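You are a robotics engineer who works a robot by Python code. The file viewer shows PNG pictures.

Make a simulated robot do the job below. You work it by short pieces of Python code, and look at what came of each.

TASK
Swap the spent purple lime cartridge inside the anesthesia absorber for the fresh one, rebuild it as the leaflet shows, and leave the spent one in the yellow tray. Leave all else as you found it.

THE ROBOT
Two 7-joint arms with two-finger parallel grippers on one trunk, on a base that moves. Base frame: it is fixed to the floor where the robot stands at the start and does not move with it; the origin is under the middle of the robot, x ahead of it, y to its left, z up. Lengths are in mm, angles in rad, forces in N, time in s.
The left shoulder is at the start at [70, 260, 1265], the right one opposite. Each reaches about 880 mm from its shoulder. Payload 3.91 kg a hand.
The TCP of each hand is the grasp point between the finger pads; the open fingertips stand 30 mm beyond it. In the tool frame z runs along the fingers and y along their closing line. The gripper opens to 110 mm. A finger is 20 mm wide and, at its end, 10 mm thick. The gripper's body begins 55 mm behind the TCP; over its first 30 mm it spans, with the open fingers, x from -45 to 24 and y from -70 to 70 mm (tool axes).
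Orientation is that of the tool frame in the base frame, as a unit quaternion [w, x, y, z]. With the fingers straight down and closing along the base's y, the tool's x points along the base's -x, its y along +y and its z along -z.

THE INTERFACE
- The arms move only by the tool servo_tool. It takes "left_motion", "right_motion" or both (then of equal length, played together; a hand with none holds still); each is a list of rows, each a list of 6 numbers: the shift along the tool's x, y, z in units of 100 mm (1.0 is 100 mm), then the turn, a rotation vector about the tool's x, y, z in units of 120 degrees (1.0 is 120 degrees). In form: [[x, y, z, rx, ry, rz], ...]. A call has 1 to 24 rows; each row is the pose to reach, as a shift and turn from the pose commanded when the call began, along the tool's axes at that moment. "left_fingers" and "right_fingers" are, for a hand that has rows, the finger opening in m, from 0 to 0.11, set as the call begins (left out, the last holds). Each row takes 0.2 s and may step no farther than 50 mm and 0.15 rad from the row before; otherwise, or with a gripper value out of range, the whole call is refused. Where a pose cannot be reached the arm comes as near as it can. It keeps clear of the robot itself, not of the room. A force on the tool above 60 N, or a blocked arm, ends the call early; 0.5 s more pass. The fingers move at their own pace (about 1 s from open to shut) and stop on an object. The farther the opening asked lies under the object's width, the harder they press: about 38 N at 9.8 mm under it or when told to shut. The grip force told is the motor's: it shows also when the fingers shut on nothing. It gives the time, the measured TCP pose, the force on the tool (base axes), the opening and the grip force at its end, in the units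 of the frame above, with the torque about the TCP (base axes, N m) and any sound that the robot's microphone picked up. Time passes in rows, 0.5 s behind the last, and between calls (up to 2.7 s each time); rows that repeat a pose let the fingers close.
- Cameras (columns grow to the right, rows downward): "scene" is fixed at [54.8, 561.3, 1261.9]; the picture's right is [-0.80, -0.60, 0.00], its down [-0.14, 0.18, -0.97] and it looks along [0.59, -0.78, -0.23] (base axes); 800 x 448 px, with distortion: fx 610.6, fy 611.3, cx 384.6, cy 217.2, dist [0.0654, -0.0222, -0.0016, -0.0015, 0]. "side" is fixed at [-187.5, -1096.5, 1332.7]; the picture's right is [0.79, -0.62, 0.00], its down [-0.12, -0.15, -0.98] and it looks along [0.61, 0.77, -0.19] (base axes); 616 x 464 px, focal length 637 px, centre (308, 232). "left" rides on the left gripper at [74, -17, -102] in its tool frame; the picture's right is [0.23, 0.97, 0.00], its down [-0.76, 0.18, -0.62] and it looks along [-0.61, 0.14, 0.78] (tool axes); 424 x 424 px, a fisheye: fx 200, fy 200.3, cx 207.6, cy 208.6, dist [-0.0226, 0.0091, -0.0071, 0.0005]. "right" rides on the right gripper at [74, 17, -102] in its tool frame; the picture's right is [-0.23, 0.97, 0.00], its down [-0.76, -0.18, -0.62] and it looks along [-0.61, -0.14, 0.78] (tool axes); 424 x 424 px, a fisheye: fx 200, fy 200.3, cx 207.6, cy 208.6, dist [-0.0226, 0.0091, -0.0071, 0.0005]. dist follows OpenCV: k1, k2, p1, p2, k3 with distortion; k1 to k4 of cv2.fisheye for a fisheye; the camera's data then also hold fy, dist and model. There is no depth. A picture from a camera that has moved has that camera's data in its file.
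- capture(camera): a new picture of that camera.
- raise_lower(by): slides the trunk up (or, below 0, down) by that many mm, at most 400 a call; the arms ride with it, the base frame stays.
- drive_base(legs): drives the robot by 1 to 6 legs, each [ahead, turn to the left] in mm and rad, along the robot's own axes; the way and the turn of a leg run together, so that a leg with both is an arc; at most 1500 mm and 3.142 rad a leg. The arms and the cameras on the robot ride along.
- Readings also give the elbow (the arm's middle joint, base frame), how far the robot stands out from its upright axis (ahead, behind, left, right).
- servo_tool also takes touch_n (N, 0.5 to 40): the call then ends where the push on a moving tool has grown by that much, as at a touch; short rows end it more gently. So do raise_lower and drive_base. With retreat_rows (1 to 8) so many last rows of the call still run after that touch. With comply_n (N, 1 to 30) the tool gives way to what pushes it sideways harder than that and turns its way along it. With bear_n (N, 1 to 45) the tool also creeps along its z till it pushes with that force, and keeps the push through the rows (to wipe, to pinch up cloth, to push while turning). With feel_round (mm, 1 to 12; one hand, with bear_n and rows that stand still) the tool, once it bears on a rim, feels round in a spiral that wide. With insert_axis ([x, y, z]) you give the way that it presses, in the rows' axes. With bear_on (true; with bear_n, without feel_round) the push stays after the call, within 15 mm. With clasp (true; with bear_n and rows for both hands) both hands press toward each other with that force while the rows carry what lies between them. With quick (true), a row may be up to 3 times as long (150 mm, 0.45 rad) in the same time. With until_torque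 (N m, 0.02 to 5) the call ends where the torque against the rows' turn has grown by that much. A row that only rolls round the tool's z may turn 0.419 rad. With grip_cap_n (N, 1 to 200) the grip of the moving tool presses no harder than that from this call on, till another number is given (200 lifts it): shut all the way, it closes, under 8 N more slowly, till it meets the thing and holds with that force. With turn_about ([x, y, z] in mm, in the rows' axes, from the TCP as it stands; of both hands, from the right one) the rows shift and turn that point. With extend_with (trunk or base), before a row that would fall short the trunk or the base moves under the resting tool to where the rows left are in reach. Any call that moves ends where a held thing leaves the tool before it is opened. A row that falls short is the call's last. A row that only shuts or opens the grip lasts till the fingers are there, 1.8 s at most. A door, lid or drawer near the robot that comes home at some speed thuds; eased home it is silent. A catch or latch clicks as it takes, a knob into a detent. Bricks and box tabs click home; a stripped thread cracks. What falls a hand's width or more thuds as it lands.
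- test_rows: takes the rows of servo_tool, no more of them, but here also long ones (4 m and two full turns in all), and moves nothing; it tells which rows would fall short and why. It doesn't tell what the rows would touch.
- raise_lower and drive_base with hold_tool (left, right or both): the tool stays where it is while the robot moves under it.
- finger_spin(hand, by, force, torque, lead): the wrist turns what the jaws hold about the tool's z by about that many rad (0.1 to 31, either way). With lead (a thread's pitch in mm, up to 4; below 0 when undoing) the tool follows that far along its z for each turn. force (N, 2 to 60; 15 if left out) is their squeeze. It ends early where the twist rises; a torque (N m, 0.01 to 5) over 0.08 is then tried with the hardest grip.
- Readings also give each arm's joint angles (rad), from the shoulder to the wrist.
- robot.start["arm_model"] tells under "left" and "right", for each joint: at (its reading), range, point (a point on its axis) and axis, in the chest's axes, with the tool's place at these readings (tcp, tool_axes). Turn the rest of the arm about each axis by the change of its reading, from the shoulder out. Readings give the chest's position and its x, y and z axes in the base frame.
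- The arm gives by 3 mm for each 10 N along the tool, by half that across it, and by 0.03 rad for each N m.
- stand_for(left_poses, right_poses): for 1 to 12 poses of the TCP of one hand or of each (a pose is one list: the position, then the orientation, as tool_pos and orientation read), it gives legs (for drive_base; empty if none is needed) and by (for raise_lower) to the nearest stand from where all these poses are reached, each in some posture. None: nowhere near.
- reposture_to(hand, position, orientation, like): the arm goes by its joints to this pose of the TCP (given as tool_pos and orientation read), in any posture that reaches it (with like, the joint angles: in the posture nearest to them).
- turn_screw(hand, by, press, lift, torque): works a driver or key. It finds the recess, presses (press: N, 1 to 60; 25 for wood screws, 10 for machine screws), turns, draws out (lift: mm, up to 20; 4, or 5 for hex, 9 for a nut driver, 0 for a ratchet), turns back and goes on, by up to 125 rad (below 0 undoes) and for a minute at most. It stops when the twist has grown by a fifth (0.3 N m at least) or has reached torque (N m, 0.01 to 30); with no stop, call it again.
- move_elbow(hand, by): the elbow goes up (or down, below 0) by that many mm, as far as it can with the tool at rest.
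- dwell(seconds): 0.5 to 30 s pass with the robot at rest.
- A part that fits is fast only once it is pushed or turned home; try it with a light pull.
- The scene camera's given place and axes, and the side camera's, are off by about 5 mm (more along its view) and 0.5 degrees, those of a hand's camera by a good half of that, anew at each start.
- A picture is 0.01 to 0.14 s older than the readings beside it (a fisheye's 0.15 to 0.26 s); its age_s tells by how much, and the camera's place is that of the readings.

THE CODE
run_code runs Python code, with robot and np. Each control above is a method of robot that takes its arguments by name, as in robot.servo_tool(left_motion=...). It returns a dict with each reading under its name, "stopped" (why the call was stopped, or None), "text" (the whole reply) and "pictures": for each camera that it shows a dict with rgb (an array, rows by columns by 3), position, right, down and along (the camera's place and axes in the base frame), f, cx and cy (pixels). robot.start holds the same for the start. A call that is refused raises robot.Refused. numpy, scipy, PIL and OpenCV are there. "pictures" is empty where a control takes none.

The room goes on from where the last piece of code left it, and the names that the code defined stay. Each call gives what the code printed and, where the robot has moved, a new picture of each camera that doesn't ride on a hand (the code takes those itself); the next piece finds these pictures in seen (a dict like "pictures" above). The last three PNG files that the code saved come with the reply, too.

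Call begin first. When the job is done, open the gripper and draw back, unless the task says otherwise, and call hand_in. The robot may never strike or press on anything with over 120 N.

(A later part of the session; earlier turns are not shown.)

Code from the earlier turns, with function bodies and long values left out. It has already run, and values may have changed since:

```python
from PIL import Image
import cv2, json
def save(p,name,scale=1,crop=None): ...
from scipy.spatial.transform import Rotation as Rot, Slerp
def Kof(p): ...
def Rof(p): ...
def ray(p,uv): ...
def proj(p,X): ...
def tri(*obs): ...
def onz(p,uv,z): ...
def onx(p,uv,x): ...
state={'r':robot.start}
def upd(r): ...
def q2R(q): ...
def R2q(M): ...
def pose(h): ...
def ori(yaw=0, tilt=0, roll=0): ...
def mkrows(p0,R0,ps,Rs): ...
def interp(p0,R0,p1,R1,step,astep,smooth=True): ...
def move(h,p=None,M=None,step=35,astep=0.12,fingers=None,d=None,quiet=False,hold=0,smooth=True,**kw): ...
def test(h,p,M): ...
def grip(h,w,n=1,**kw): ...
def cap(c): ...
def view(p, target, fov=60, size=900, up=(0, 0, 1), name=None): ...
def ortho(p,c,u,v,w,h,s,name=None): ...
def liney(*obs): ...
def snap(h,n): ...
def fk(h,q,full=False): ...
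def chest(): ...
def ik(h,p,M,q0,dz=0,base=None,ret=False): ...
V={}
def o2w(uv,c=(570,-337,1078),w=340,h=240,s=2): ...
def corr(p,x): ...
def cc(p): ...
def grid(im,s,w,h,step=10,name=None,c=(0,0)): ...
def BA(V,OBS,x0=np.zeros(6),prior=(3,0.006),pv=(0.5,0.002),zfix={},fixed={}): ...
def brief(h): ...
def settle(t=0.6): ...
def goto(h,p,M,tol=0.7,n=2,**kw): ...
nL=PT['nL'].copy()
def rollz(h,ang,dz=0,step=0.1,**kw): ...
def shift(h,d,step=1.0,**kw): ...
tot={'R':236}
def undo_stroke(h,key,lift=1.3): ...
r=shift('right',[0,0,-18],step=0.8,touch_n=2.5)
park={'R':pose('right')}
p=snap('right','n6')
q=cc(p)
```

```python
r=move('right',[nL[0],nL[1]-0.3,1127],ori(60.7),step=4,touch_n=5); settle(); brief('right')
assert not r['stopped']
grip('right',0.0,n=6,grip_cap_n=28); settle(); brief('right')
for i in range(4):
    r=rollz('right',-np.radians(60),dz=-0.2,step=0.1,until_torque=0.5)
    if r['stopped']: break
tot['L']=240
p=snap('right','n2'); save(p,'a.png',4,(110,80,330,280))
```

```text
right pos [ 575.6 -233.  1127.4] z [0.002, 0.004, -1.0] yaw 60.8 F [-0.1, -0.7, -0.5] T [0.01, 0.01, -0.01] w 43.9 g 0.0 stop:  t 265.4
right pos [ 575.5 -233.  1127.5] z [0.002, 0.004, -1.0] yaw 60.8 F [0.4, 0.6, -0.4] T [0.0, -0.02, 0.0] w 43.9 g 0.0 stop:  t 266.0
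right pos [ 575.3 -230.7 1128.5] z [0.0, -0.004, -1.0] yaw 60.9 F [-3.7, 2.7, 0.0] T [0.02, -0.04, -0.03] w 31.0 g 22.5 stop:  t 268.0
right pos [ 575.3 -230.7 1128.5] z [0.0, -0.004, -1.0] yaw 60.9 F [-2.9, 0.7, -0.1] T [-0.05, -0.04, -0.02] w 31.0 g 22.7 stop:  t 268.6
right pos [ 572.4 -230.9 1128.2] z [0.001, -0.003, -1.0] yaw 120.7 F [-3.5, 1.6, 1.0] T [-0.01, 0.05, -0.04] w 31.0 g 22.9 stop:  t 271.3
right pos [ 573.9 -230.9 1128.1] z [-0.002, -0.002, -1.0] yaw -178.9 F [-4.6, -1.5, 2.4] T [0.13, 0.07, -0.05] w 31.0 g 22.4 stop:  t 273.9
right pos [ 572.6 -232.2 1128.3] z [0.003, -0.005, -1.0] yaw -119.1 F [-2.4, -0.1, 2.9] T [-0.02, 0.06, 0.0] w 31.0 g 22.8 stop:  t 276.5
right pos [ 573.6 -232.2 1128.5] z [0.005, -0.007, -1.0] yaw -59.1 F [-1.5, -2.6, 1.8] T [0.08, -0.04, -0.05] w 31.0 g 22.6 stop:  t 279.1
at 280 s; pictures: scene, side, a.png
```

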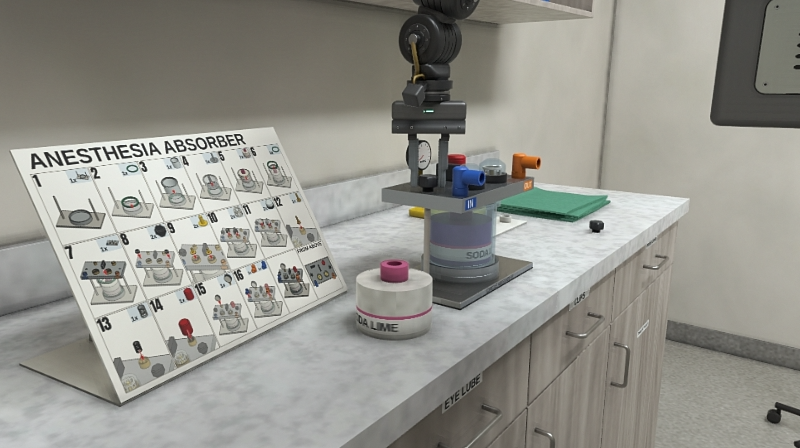

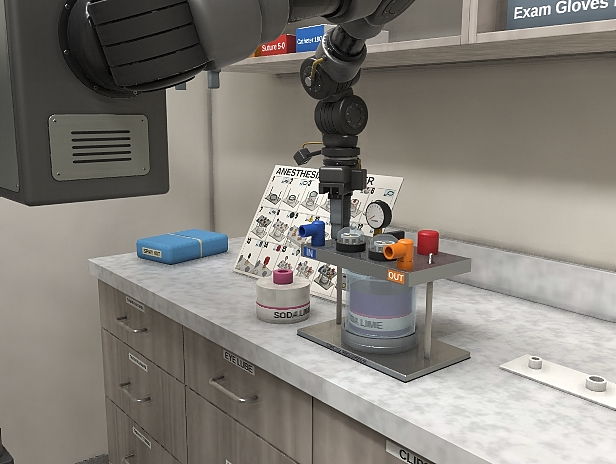

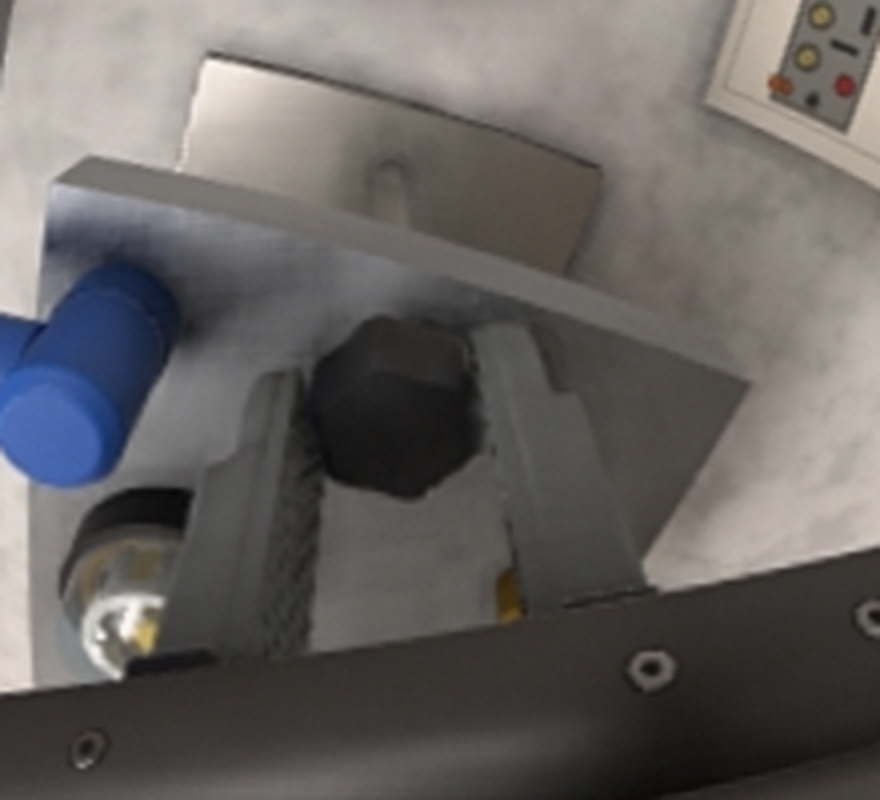

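```python
EST={}
def meas(h): return np.array(state[h+'_tool_pos'],float),q2R(state[h+'_orientation'])
def reset_est(h,p=None,n=1):
    a,B=meas(h); EST[h]=dict(p=a if p is None else np.array(p,float),R=B,n=np.ones(3)*n,nr=1.)
def pose(h): return EST[h]['p'].copy(),EST[h]['R'].copy()   # estimate of the COMMANDED pose
def fuse(h):
    e=EST[h]; a,B=meas(h); F=np.array(state[h+'_force']); T=np.array(state[h+'_ft_torque'])
    Ft=B.T@F; a=a-B@(Ft*np.array([.15,.15,.3]))*(np.linalg.norm(F)>2.5)
    if np.linalg.norm(T)>0.15: B=Rot.from_rotvec(-0.03*T).as_matrix()@B
    if np.linalg.norm(a-e['p'])>6 or np.linalg.norm(Rot.from_matrix(e['R'].T@B).as_rotvec())>0.03:
        print('   (estimate reset, off by',a-e['p'],')'); EST[h]=dict(p=a,R=B,n=np.ones(3),nr=1.); return
    e['p']=e['p']+(a-e['p'])/(e['n']+1); e['n']=np.minimum(e['n']+1,7)
    e['R']=e['R']@Rot.from_rotvec(Rot.from_matrix(e['R'].T@B).as_rotvec()/(e['nr']+1)).as_matrix(); e['nr']=min(e['nr']+1,7)
def servo(h,rows,fingers=None,wait=0.5,**kw):
    args={h+'_motion':rows}
    if fingers is not None: args[h+'_fingers']=fingers
    r=upd(robot.servo_tool(**args,**kw)); e=EST[h]; p0,R0=e['p'],e['R']
    if wait:
        w=robot.dwell(seconds=wait)
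        for k,v in w.items():
            if k not in('pictures','text','stopped'): state[k]=v
        snd=[l for l in w['text'].split('\n') if 'sound' in l or 'heard' in l]
        if snd: print('   sound:',snd)
    last=np.array(rows[-1]); d=R0@last[:3]*100; rv=last[3:]*2*np.pi/3
    if 'out of reach' in r['text'] or any(k in kw for k in('bear_n','comply_n','turn_about')): reset_est(h)
    elif r['stopped']:
        a,B=meas(h); L=np.linalg.norm(d); A=np.linalg.norm(rv)
        if A*100>L: s=np.clip(np.unwrap([0,0])[0]+((Rot.from_matrix(R0.T@B).as_rotvec()@rv/A+0.3)%(2*np.pi)-0.3)/A,0,1)
        else: s=np.clip((a-p0)@d/max(L*L,1e-9),0,1)
        e['p']=p0+s*d; e['R']=R0@Rot.from_rotvec(rv*s).as_matrix()
        if L>0: e['n'][np.abs(d)/L>0.3]=0.5
        if A>0.02: e['nr']=0.5
        fuse(h)
    else:
        e['p']=p0+d; e['R']=R0@Rot.from_rotvec(rv).as_matrix()
        if np.linalg.norm(d)>100: e['n']=np.minimum(e['n'],3)
        if np.linalg.norm(d)>0 or np.linalg.norm(rv)>0: fuse(h)
    return r
def brief(h):
    r=state['r']; p,M=pose(h)
    print(h,'cmd',np.round(p,1),'meas',state[h+'_tool_pos'],'z',np.round(M[:2,2],3).tolist(),'yaw %.1f'%np.degrees(np.arctan2(-M[0,1],M[1,1])),'F',state[h+'_force'],'T',state[h+'_ft_torque'],'w',state[h+'_gripper_width'],'g',state[h+'_grasp_force'],('STOP '+r['stopped'][:80]) if r.get('stopped') else '')
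    known=('t:','left_','right_','trunk travel','robot x','stands out','chest ','left joints allow','right joints allow','stopped in')
    ex=[l for l in r['text'].split('\n') if l.strip() and not l.startswith(known)]
    if ex: print('   >>',' | '.join(ex))
def move(h,p=None,M=None,step=30,astep=0.12,fingers=None,d=None,quiet=False,smooth=True,**kw):
    p0,R0=pose(h)
    p1=np.array(p,float) if p is not None else p0+np.array(d if d is not None else [0,0,0],float)
    R1=M if M is not None else R0
    while True:
        p0,R0=pose(h)
        ps,Rs=interp(p0,R0,p1,R1,step,astep,smooth)
        last=len(ps)<=24
        r=servo(h,mkrows(p0,R0,ps[:24],Rs[:24]),fingers,**kw)
        if last or r['stopped'] or 'out of reach' in r['text']: break
    if not quiet or r['stopped']: brief(h)
    return r
def goto(h,p,M,n=1,**kw):
    r=move(h,p,M,quiet=True,**kw)
    if r['stopped'] or 'out of reach' in r['text']:
        brief(h); raise RuntimeError('goto failed')
    for i in range(n):
        if np.linalg.norm(pose(h)[0]-np.array(p))>0.4: move(h,p,M,quiet=True)
    brief(h)
def grip(h,w,n=1,quiet=False,**kw):
    r=servo(h,[[0]*6]*n,w,**kw)
    if not quiet: brief(h)
    return r
def rollz(h,ang,dz=0,step=0.1,quiet=False,dxy=(0,0),**kw):
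    n=int(np.ceil(abs(ang)/step)); t=pose(h)[1].T@np.array([dxy[0],dxy[1],0.])
    rows=[[t[0]/100*(i+1)/n,t[1]/100*(i+1)/n,dz/100*(i+1)/n,0,0,ang*(i+1)/n/(2*np.pi/3)] for i in range(n)]
    r=servo(h,rows,**kw)
    if not quiet or r['stopped']: brief(h)
    return r
def shift(h,d,step=1.0,**kw):
    p0,R0=pose(h); d=np.array(d,float); n=int(min(24,max(1,np.ceil(np.linalg.norm(d)/step))))
    rows=[[float(x) for x in np.r_[R0.T@d/100*(i+1)/n,0,0,0]] for i in range(n)]
    r=servo(h,rows,**kw); brief(h); return r
def snap(h,n):
    upd(robot.dwell(seconds=0.5)); p=robot.capture(camera=h)['pictures'][h]; V[n]=p
    p['tool']=meas(h); p['est']=pose(h); p['hand']=h; p['F']=np.array(state[h+'_force']); return p
def ce(p):
    # camera placed by the filtered pose (free air), with the mounting correction
    q=dict(p); a,B=p['tool']; e,E=p['est']; D=E@B.T
    q['position']=e+D@(np.array(p['position'])-a)
    for k in('right','down','along'): q[k]=D@np.array(p[k])
    return cc(q)
reset_est('left'); reset_est('right',[574.0,-231.4,1128.0],4)
def undo_stroke(h,key,c,lift=0.85,pull=True):
    grip(h,0.042,n=4,quiet=True)
    rollz(h,np.radians(240),step=0.3,dxy=np.array(c[:2])-pose(h)[0][:2],quiet=True)
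    grip(h,0.0,n=6,grip_cap_n=25)
    r=rollz(h,-np.radians(240),dz=-lift,step=0.2,until_torque=0.6); tot[key]+=240
    if r['stopped']: raise RuntimeError('twist')
    if not pull: return False
    r=shift(h,[0,0,4],step=0.5,touch_n=5)
    return not r['stopped']
for i in range(7):
    free=undo_stroke('right','L',[573.5,-231.4],pull=tot['L']>=960); print('---',tot,free)
    if free: break
p=snap('right','n2'); save(p,'a.png',4,(110,80,330,280))
```

```text
right cmd [ 573.8 -231.4 1128.1] meas [574.9, -231.4, 1128.4] z [-0.0, -0.006] yaw 61.0 F [-0.6, -1.7, 0.6] T [-0.02, 0.03, 0.01] w 31.2 g 22.1 
right cmd [ 573.9 -231.5 1128.8] meas [574.3, -232.3, 1128.1] z [0.002, -0.005] yaw -59.1 F [-1.4, -4.3, 0.5] T [-0.04, -0.09, -0.04] w 31.2 g 22.4 
--- {'R': 1676, 'L': 480} False
right cmd [ 573.5 -231.3 1128.8] meas [574.2, -230.7, 1128.6] z [0.001, -0.005] yaw 60.9 F [2.0, -0.7, 1.0] T [0.04, 0.0, 0.01] w 31.3 g 22.6 
right cmd [ 573.6 -231.2 1129.4] meas [574.5, -231.4, 1128.0] z [0.002, -0.005] yaw -59.1 F [2.6, -3.7, -0.1] T [0.01, -0.01, -0.04] w 31.3 g 22.0 
--- {'R': 1676, 'L': 720} False
right cmd [ 573.5 -231.5 1129.5] meas [573.7, -232.0, 1130.1] z [0.002, -0.005] yaw 60.9 F [0.0, 0.0, -0.2] T [0.03, -0.01, -0.03] w 31.2 g 22.3 
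right cmd [ 573.6 -231.2 1130.7] meas [573.8, -229.6, 1132.0] z [0.002, -0.005] yaw -59.2 F [-1.9, 0.6, -2.2] T [0.01, -0.04, 0.02] w 31.2 g 21.8 
--- {'R': 1676, 'L': 960} False
right cmd [ 573.7 -231.4 1130.6] meas [574.7, -230.7, 1130.2] z [0.002, -0.005] yaw 60.8 F [-0.4, 0.7, 0.5] T [-0.01, 0.0, -0.02] w 31.4 g 21.4 
right cmd [ 573.8 -231.4 1131.6] meas [574.4, -231.8, 1132.7] z [0.002, -0.005] yaw -59.2 F [1.9, -0.6, -1.5] T [0.03, 0.01, 0.03] w 31.4 g 22.3 
right cmd [ 573.9 -231.5 1132.7] meas [574.4, -231.8, 1132.7] z [0.003, -0.005] yaw -59.2 F [0.8, -1.6, -0.3] T [-0.04, -0.01, 0.01] w 31.4 g 22.3 STOP stopped in row 8 (right hand): the force on the tool changed by as much as was a
--- {'R': 1676, 'L': 1200} False
right cmd [ 573.8 -231.3 1133. ] meas [574.0, -231.3, 1133.6] z [0.002, -0.005] yaw 60.8 F [-0.3, -0.5, 0.8] T [-0.02, 0.02, 0.0] w 31.3 g 21.6 
right cmd [ 573.6 -231.1 1133.8] meas [572.9, -230.1, 1133.9] z [0.003, -0.005] yaw -59.2 F [-0.3, -0.4, 0.5] T [0.02, -0.06, 0.01] w 31.3 g 21.9 
right cmd [ 573.5 -231.  1133.9] meas [572.9, -230.1, 1133.9] z [0.003, -0.006] yaw -59.2 F [0.8, -1.2, -0.1] T [0.01, -0.03, -0.01] w 31.3 g 21.3 STOP stopped in row 6 (right hand): the force on the tool changed by as much as was a
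--- {'R': 1676, 'L': 1440} False
right cmd [ 573.5 -231.3 1133.4] meas [573.9, -231.2, 1134.0] z [0.003, -0.005] yaw 60.8 F [3.2, -0.9, -0.3] T [0.01, -0.01, -0.02] w 31.0 g 21.7 
right cmd [ 573.6 -231.6 1134.3] meas [574.4, -233.1, 1134.6] z [0.003, -0.006] yaw -59.3 F [0.3, 0.3, -1.3] T [0.0, 0.01, 0.0] w 31.0 g 21.9 
right cmd [ 573.7 -231.7 1138.3] meas [574.1, -232.6, 1138.3] z [0.003, -0.006] yaw -59.3 F [0.4, -0.1, -0.5] T [0.01, 0.01, -0.02] w 31.0 g 22.1 
--- {'R': 1676, 'L': 1680} True
at 367 s; pictures: scene, side, a.png
```

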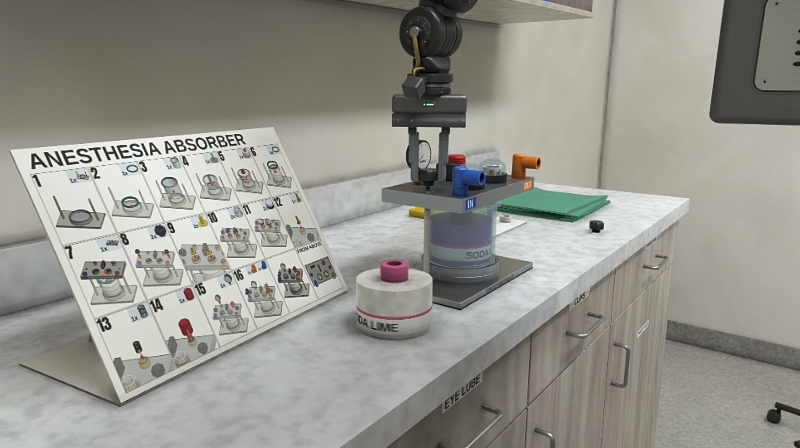

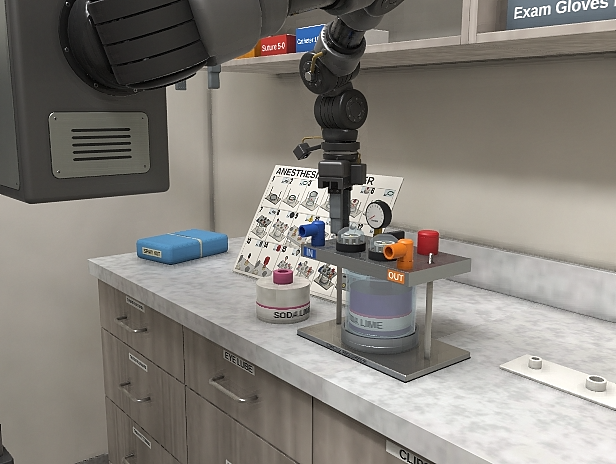

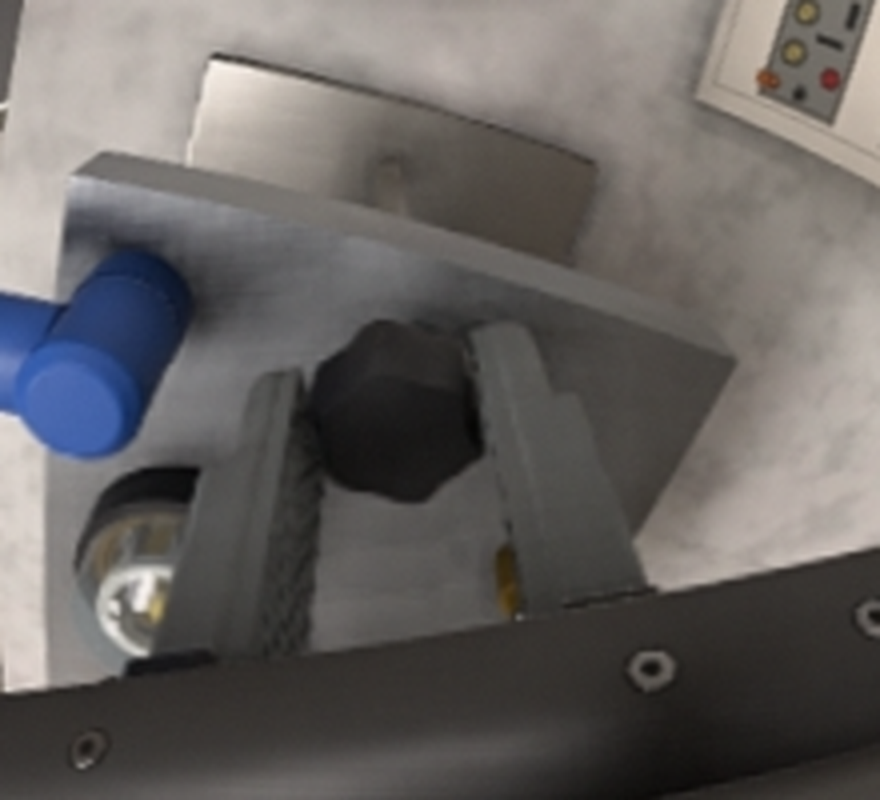

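```python
studL=np.array([573.7,-231.5]); studR=np.array([576.3,-447.4])
r=shift('right',[0,0,15],step=1.5,touch_n=5)
assert not r['stopped']
goto('right',[573,-231,1220],pose('right')[1],n=0)
goto('right',[520,-560,1220],ori(210),n=0)
goto('right',[495,-890,1050],ori(120),n=0)
goto('right',[495,-890,968],ori(120))
r=shift('right',[0,0,-18],step=0.8,touch_n=2.5)
assert r['stopped']
park['L']=pose('right')
grip('right',0.044,n=5)
shift('right',[0,0,45],step=6)
p=snap('right','n7'); save(p,'a.png',2)
goto('right',[500,-750,1200],ori(150),n=0)
```

```text
right cmd [ 573.6 -231.6 1153.5] meas [573.2, -231.0, 1154.1] z [0.003, -0.006] yaw -59.3 F [-0.2, -0.7, -0.6] T [0.02, 0.03, -0.03] w 31.0 g 22.0 
right cmd [ 573.  -230.8 1220.3] meas [572.8, -229.8, 1221.7] z [0.004, -0.006] yaw -59.4 F [-0.2, 0.0, 0.0] T [-0.02, -0.01, 0.0] w 31.0 g 22.0 
right cmd [ 520.4 -560.2 1219.9] meas [521.6, -560.8, 1219.7] z [-0.0, 0.0] yaw -150.0 F [0.2, 0.4, 0.3] T [-0.01, 0.0, -0.02] w 31.0 g 22.5 
right cmd [ 494.7 -889.5 1050.3] meas [493.7, -888.1, 1051.0] z [-0.0, 0.0] yaw 120.0 F [0.0, 0.8, -0.4] T [0.0, 0.0, -0.01] w 31.0 g 22.1 
right cmd [ 495.  -890.1  968. ] meas [495.3, -890.6, 967.8] z [-0.0, 0.0] yaw 120.0 F [-0.3, -0.2, 0.4] T [0.0, 0.02, 0.02] w 31.0 g 21.8 
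right cmd [ 495.  -890.1  956.1] meas [494.8, -889.9, 956.1] z [-0.0, 0.001] yaw 120.1 F [0.1, 0.1, 1.0] T [-0.05, -0.02, -0.03] w 31.0 g 21.8 STOP stopped in row 16 (right hand): the force on the tool changed by as much as was 
right cmd [ 495.  -890.1  956.1] meas [495.0, -890.1, 955.8] z [-0.0, 0.001] yaw 120.1 F [0.3, -1.3, 0.6] T [0.02, 0.04, 0.0] w 44.0 g 0.0 
right cmd [ 495.1 -890.3 1001.2] meas [495.7, -892.0, 1001.3] z [-0.001, 0.001] yaw 120.1 F [0.0, 0.3, 0.0] T [-0.01, 0.02, -0.01] w 44.0 g 0.1 
right cmd [ 500.2 -749.5 1200.5] meas [500.8, -748.1, 1201.9] z [0.0, -0.0] yaw 150.0 F [0.3, 0.1, -0.3] T [0.01, 0.01, -0.03] w 44.0 g 0.1
at 396 s; pictures: scene, side, a.png
```

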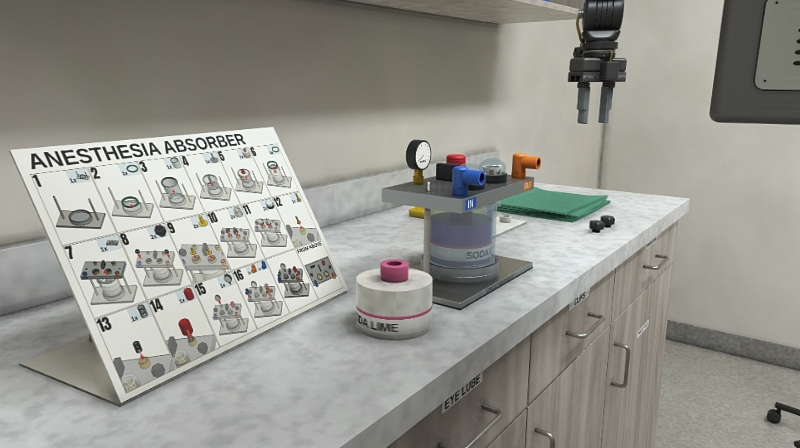

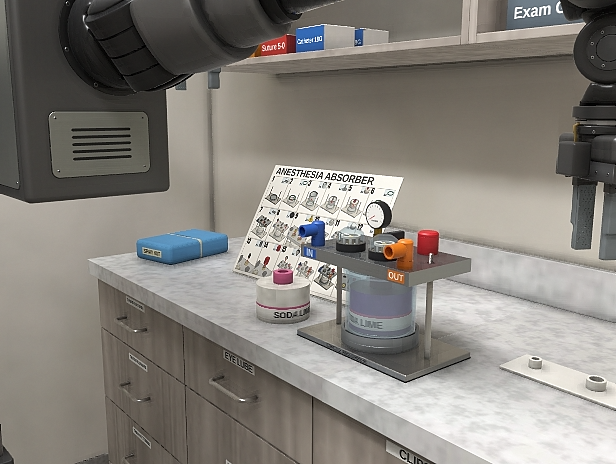

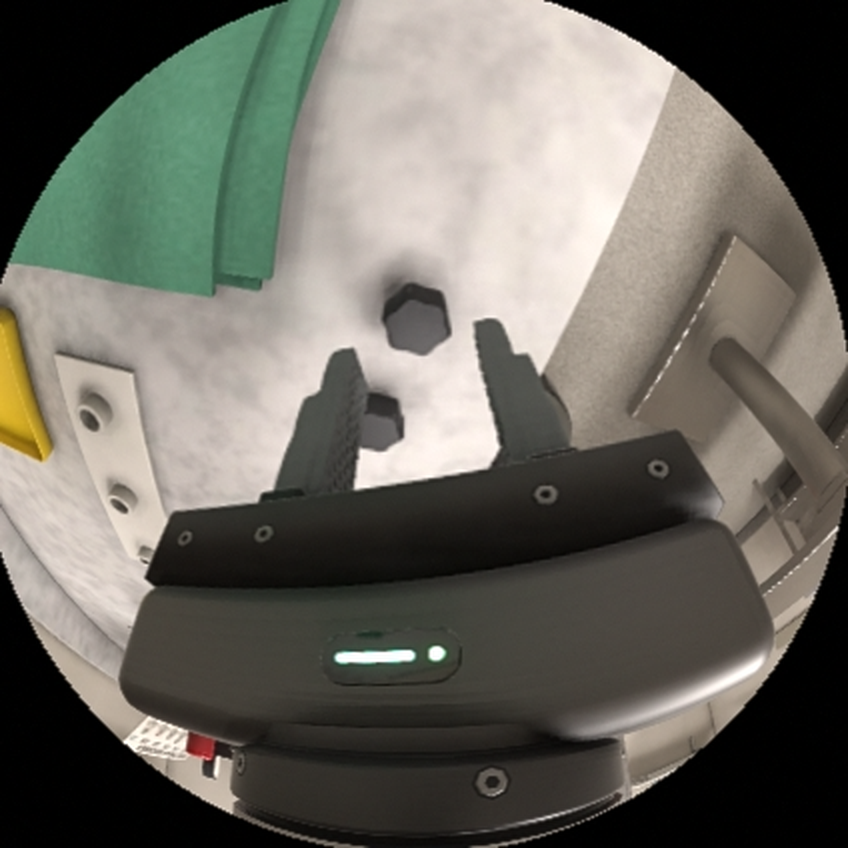

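```python
goto('right',[520,-440,1215],ori(180.7),fingers=0.030)
p=snap('right','h1'); a=ortho(ce(p),[*studR,1091],[0,-1,0],[1,0,0],60,60,8)
goto('right',[520,-245,1215],ori(180.7))
p=snap('right','h2'); b=ortho(ce(p),[*studL,1091],[0,-1,0],[1,0,0],60,60,8)
for im in (a,b): cv2.drawMarker(im,(240,240),(255,0,0),cv2.MARKER_CROSS,20)
Image.fromarray(np.hstack([b,a])).save('a.png')
HG=np.array([584.5,-338.9,1124.5]); HR=ori(180.7)
goto('right',[HG[0],HG[1],1215],HR)
goto('right',[HG[0],HG[1],1160],HR,step=15)
p=snap('right','h3'); save(p,'b.png',2)
r=move('right',HG,HR,step=4,touch_n=4)
p=snap('right','h4'); save(p,'c.png',2)
```

```text
right cmd [ 519.9 -440.  1214.8] meas [519.3, -439.8, 1214.0] z [-0.0, -0.001] yaw -179.3 F [0.4, 0.1, 0.2] T [-0.01, 0.0, -0.02] w 29.9 g 0.0 
right cmd [ 520.1 -245.4 1215.2] meas [520.6, -247.1, 1215.9] z [-0.0, 0.0] yaw -179.3 F [0.5, -0.9, -0.1] T [0.01, 0.01, 0.01] w 29.9 g 0.0 
right cmd [ 584.4 -339.1 1215.1] meas [583.9, -339.9, 1215.4] z [-0.0, 0.0] yaw -179.3 F [0.4, -0.5, 0.2] T [0.0, 0.0, 0.0] w 29.9 g 0.0 
right cmd [ 584.7 -338.6 1159.9] meas [585.9, -337.1, 1159.6] z [-0.0, 0.0] yaw -179.3 F [0.6, -0.7, -0.2] T [0.0, 0.03, -0.01] w 29.9 g 0.0 
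right cmd [ 584.6 -338.7 1124.4] meas [584.9, -337.8, 1124.1] z [-0.0, 0.0] yaw -179.3 F [0.8, -0.4, -0.1] T [-0.01, 0.01, -0.02] w 29.9 g 0.1
at 415 s; pictures: scene, side, a.png, b.png, c.png
```

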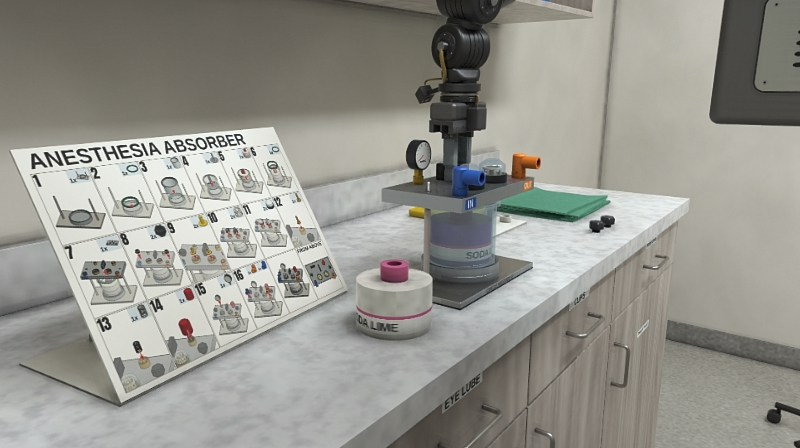

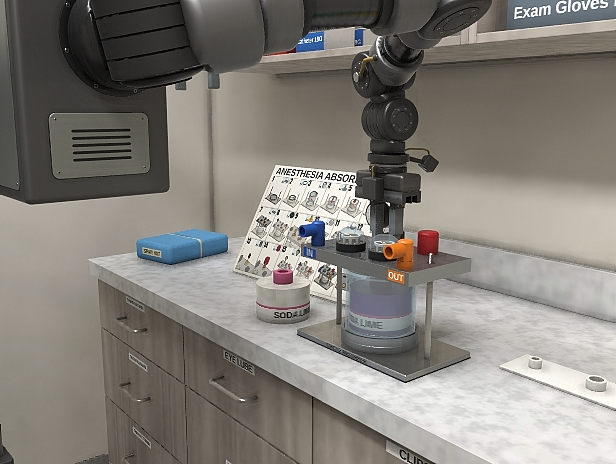

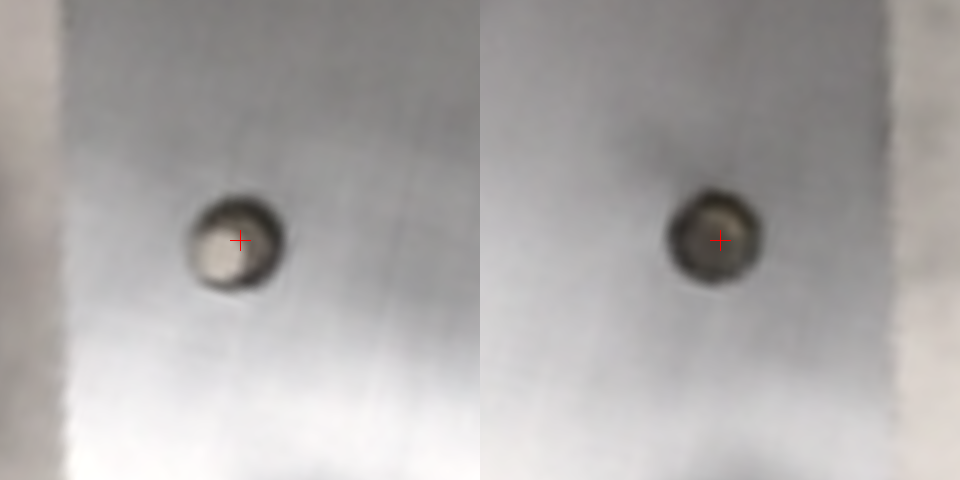

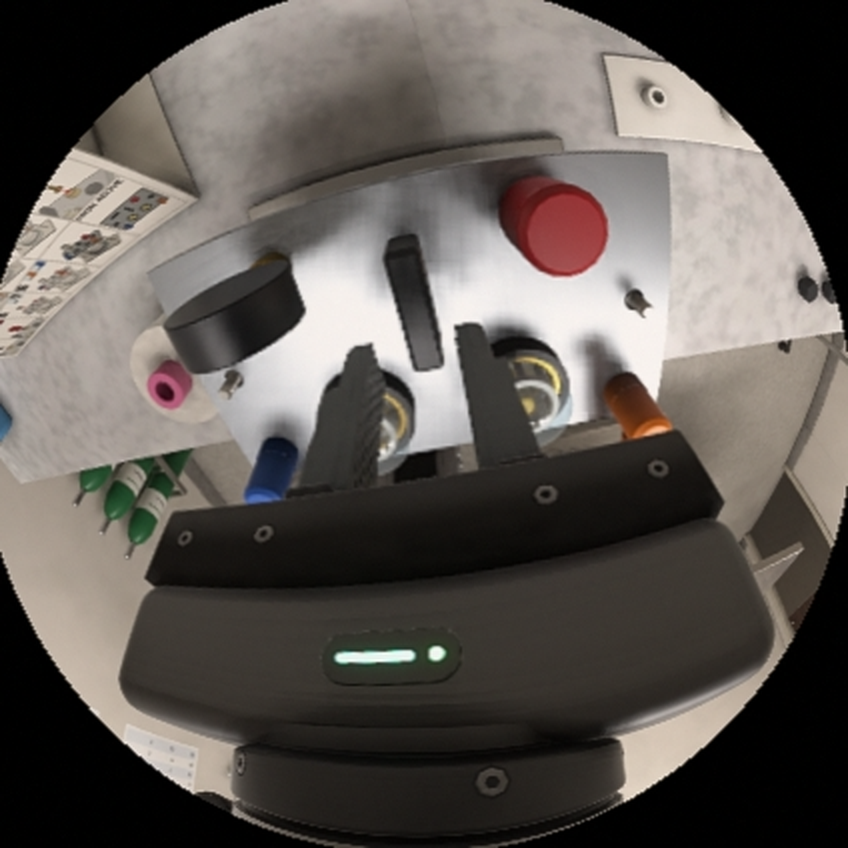

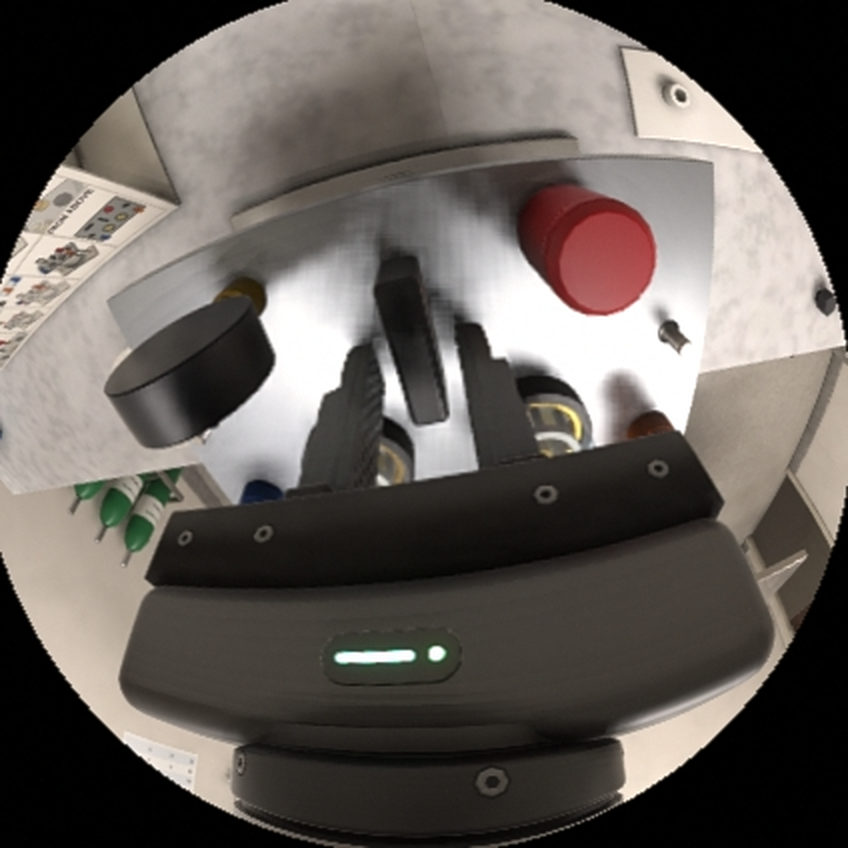

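```python
grip('right',0.0,n=7,grip_cap_n=200)
HG0=pose('right'); p=snap('right','h5')
for i in range(3):
    r=shift('right',[0,0,3],step=0.5,touch_n=18)
    if r['stopped']: break
p=snap('right','h6'); save(p,'a.png',2)
save(cap('side'),'b.png',5,(280,190,490,330))
```

```text
right cmd [ 584.6 -338.7 1124.4] meas [584.6, -339.5, 1124.4] z [-0.0, 0.0] yaw -179.3 F [0.6, -3.7, 0.8] T [0.03, 0.0, 0.01] w 13.8 g 38.1 
right cmd [ 584.6 -338.8 1127.3] meas [584.6, -339.3, 1124.4] z [0.0, -0.0] yaw -179.3 F [0.1, -3.2, -5.0] T [0.09, -0.09, 0.02] w 13.8 g 37.7 
right cmd [ 584.6 -338.7 1130.3] meas [585.2, -338.6, 1126.5] z [0.0, -0.0] yaw -179.3 F [0.3, -2.8, -14.3] T [-0.2, -0.1, 0.08] w 13.8 g 38.7 
right cmd [ 585.  -338.7 1133.2] meas [587.2, -338.9, 1128.3] z [-0.0, -0.0] yaw -179.3 F [0.2, -2.7, -13.7] T [-0.21, -0.09, 0.01] w 13.8 g 38.2
at 425 s; pictures: scene, side, a.png, b.png
```

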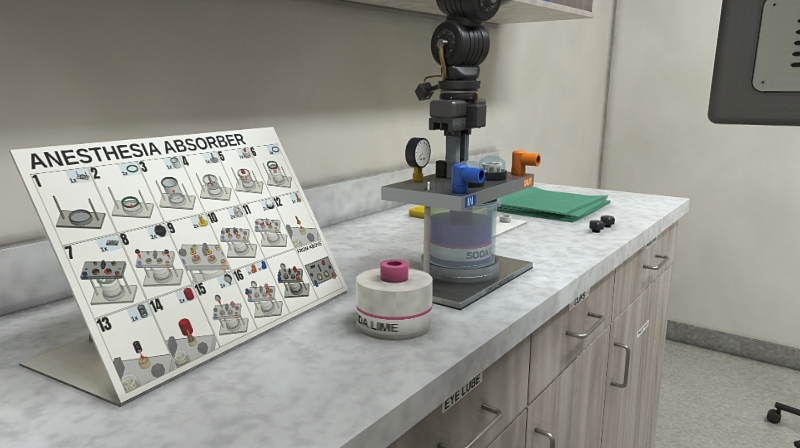

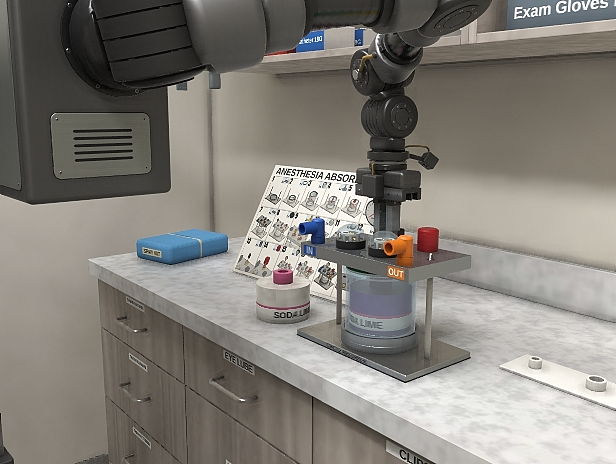

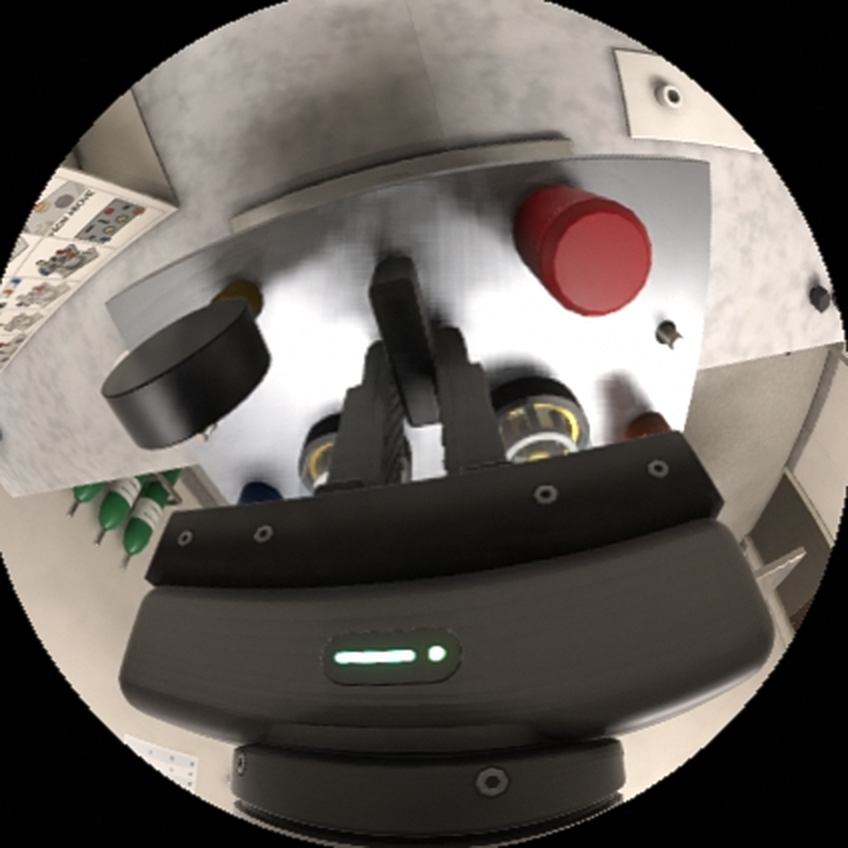

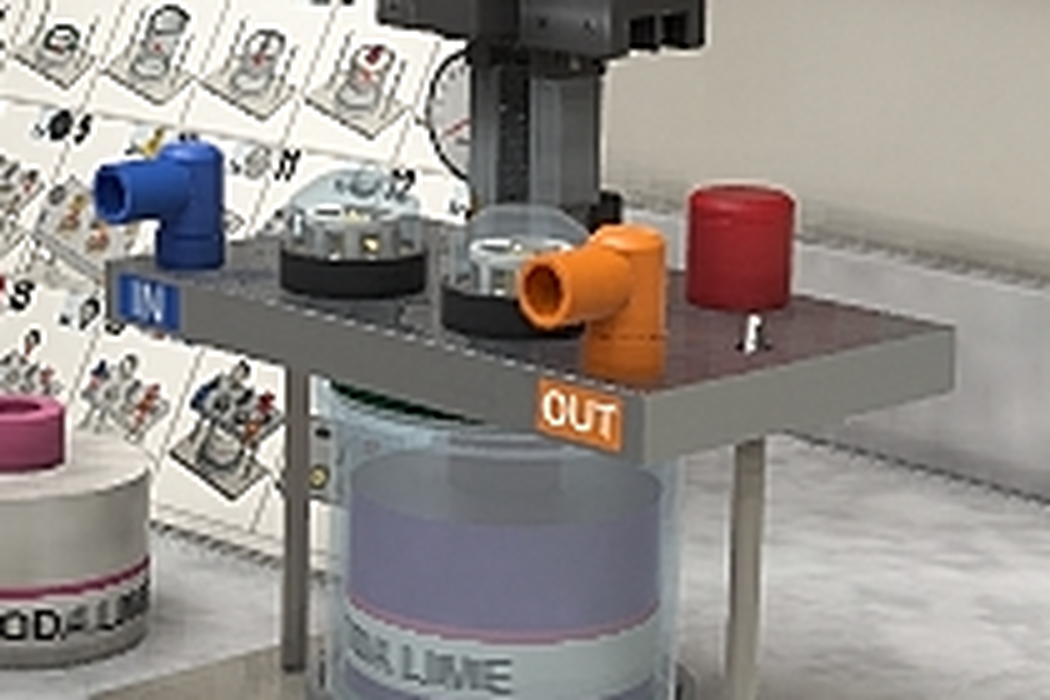

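```python
r=shift('right',[0,-0.5,15],step=1.0,touch_n=8)
if not r['stopped']:
    p=snap('right','h7')
    r=shift('right',[0,0,22],step=1.0,touch_n=8)
if not r['stopped']:
    HCLEAR=pose('right'); p=snap('right','h8'); s_clear=cap('side'); c_clear=cap('scene')
    r=shift('right',[0,0,30],step=2.0,touch_n=8)
p=snap('right','h9'); save(p,'a.png',2)
save(cap('side'),'b.png',5,(280,160,490,330)); save(cap('scene'),'c.png',5,(370,100,560,270))
```

```text
right cmd [ 585.2 -339.  1148.2] meas [586.5, -337.5, 1144.7] z [-0.0, -0.0] yaw -179.3 F [-0.4, 0.8, -11.4] T [-0.05, -0.05, -0.01] w 13.8 g 38.0 
right cmd [ 585.3 -338.8 1170.8] meas [586.1, -337.8, 1170.5] z [0.0, -0.001] yaw -179.3 F [0.4, -0.7, -13.9] T [-0.03, -0.11, 0.01] w 13.8 g 37.8 
right cmd [ 585.2 -338.8 1201.1] meas [584.5, -338.6, 1199.4] z [0.0, -0.001] yaw -179.3 F [-0.3, -0.3, -12.8] T [0.03, -0.13, 0.03] w 13.8 g 38.2
at 440 s; pictures: scene, side, a.png, b.png, c.png
```

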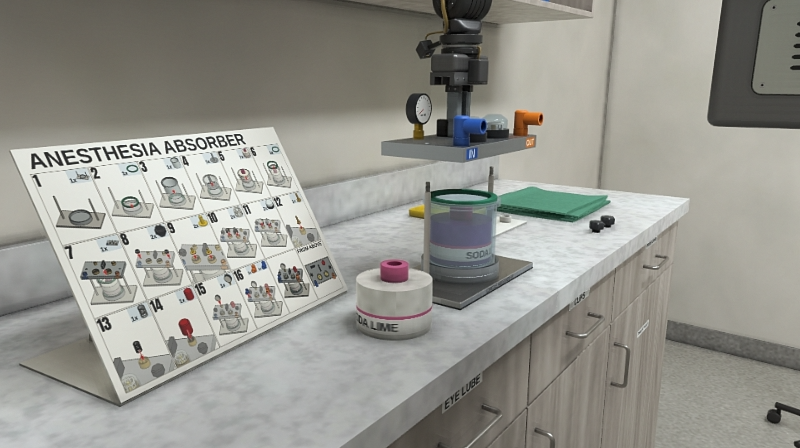

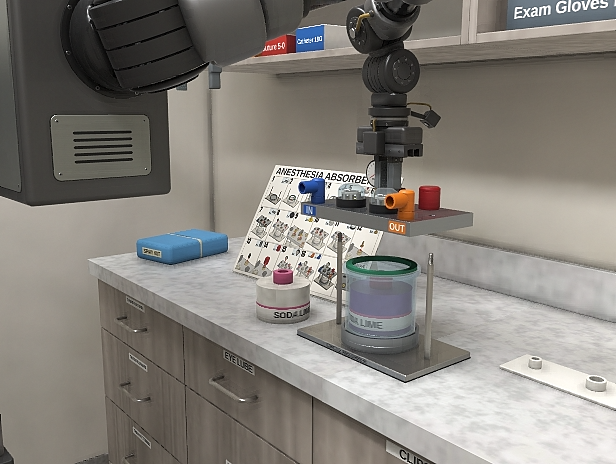

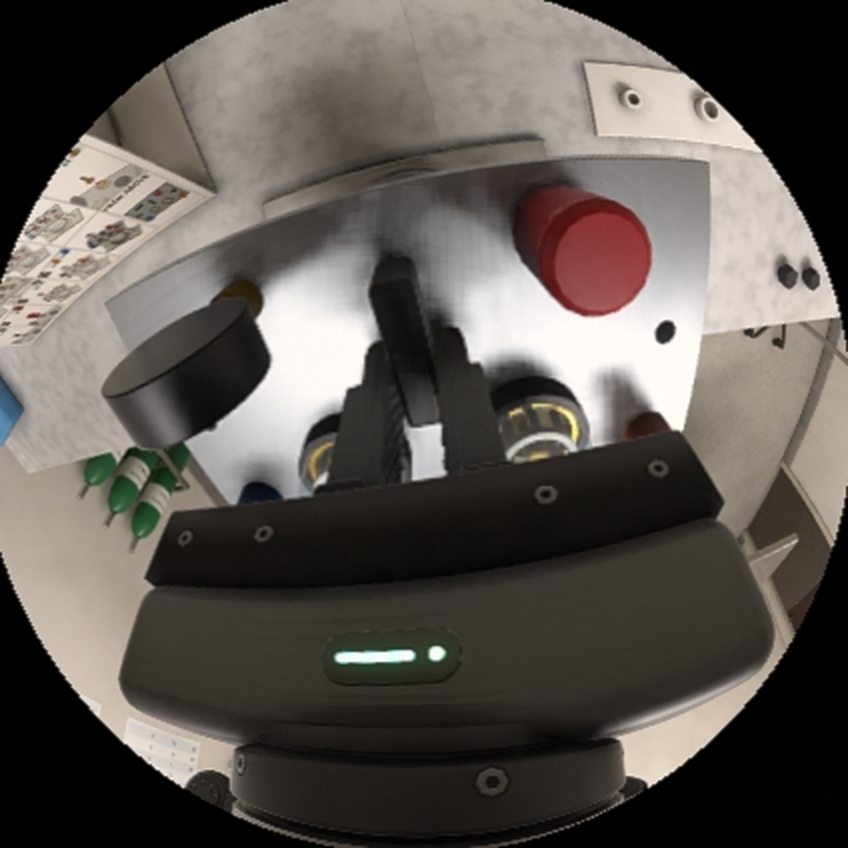

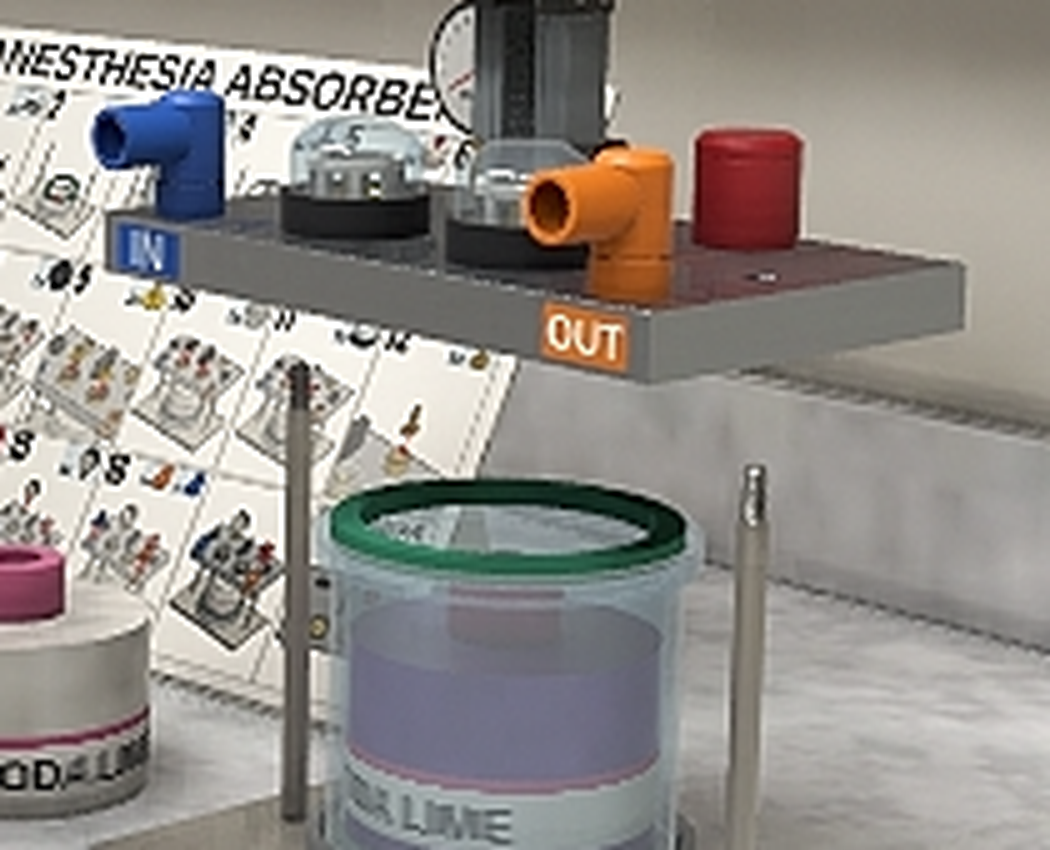

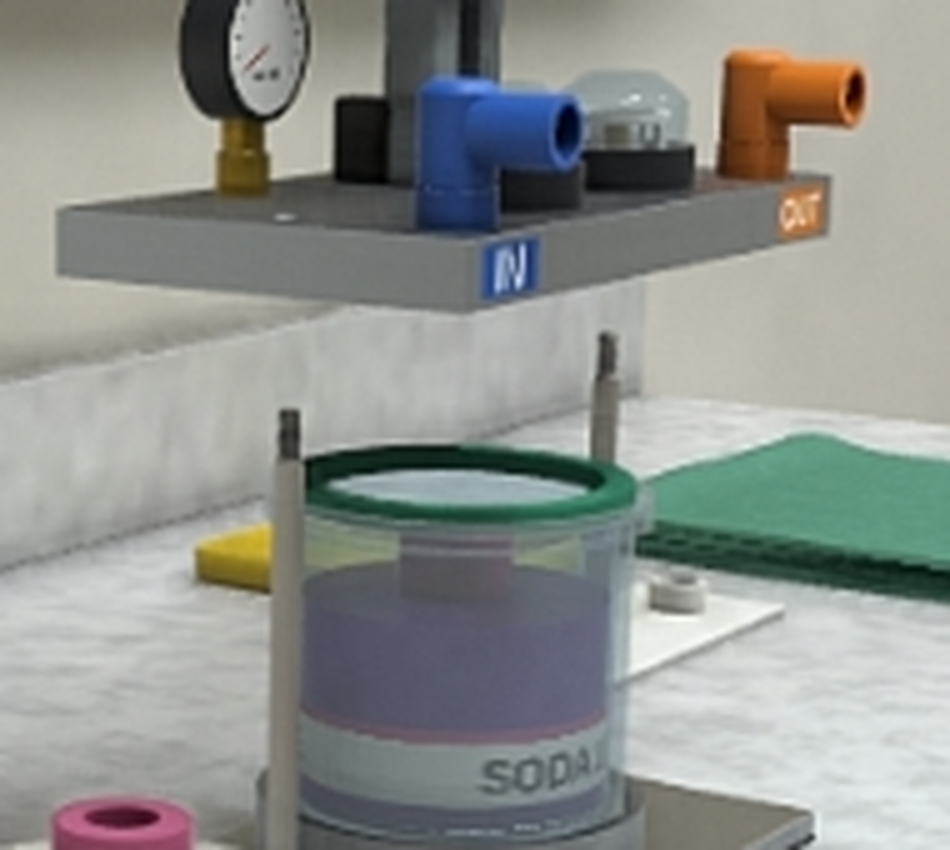

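```python
goto('right',[562,-650,1200],HR,step=15,n=0)
goto('right',[562,-650,1010],HR,step=15,n=0,touch_n=8)
p=snap('right','h10'); save(p,'a.png',2)
r=shift('right',[0,0,-24],step=1.5,touch_n=5)
if not r['stopped']: r=shift('right',[0,0,-20],step=0.9,touch_n=5)
save(cap('scene'),'c.png',5,(470,130,680,270))
```

```text
right cmd [ 561.9 -649.9 1200.9] meas [561.8, -649.5, 1199.7] z [0.0, 0.0] yaw -179.3 F [0.1, -0.1, -12.8] T [0.02, -0.11, 0.01] w 13.8 g 38.4 
right cmd [ 562.2 -649.5 1010.8] meas [563.0, -648.2, 1010.3] z [0.001, 0.0] yaw -179.3 F [0.6, -0.6, -9.8] T [-0.02, -0.13, 0.02] w 13.8 g 38.2 
right cmd [ 561.8 -649.6  987.2] meas [559.9, -649.8, 985.1] z [0.001, 0.0] yaw -179.3 F [-0.4, -0.6, -12.4] T [0.01, -0.11, -0.01] w 13.8 g 38.3 
right cmd [ 561.8 -649.4  976.3] meas [562.1, -648.7, 973.8] z [0.001, 0.0] yaw -179.3 F [0.1, 0.3, -12.5] T [0.05, -0.05, 0.02] w 13.8 g 37.8 STOP stopped in row 17 (right hand): the force on the tool changed by as much as was
at 466 s; pictures: scene, side, a.png, c.png
```

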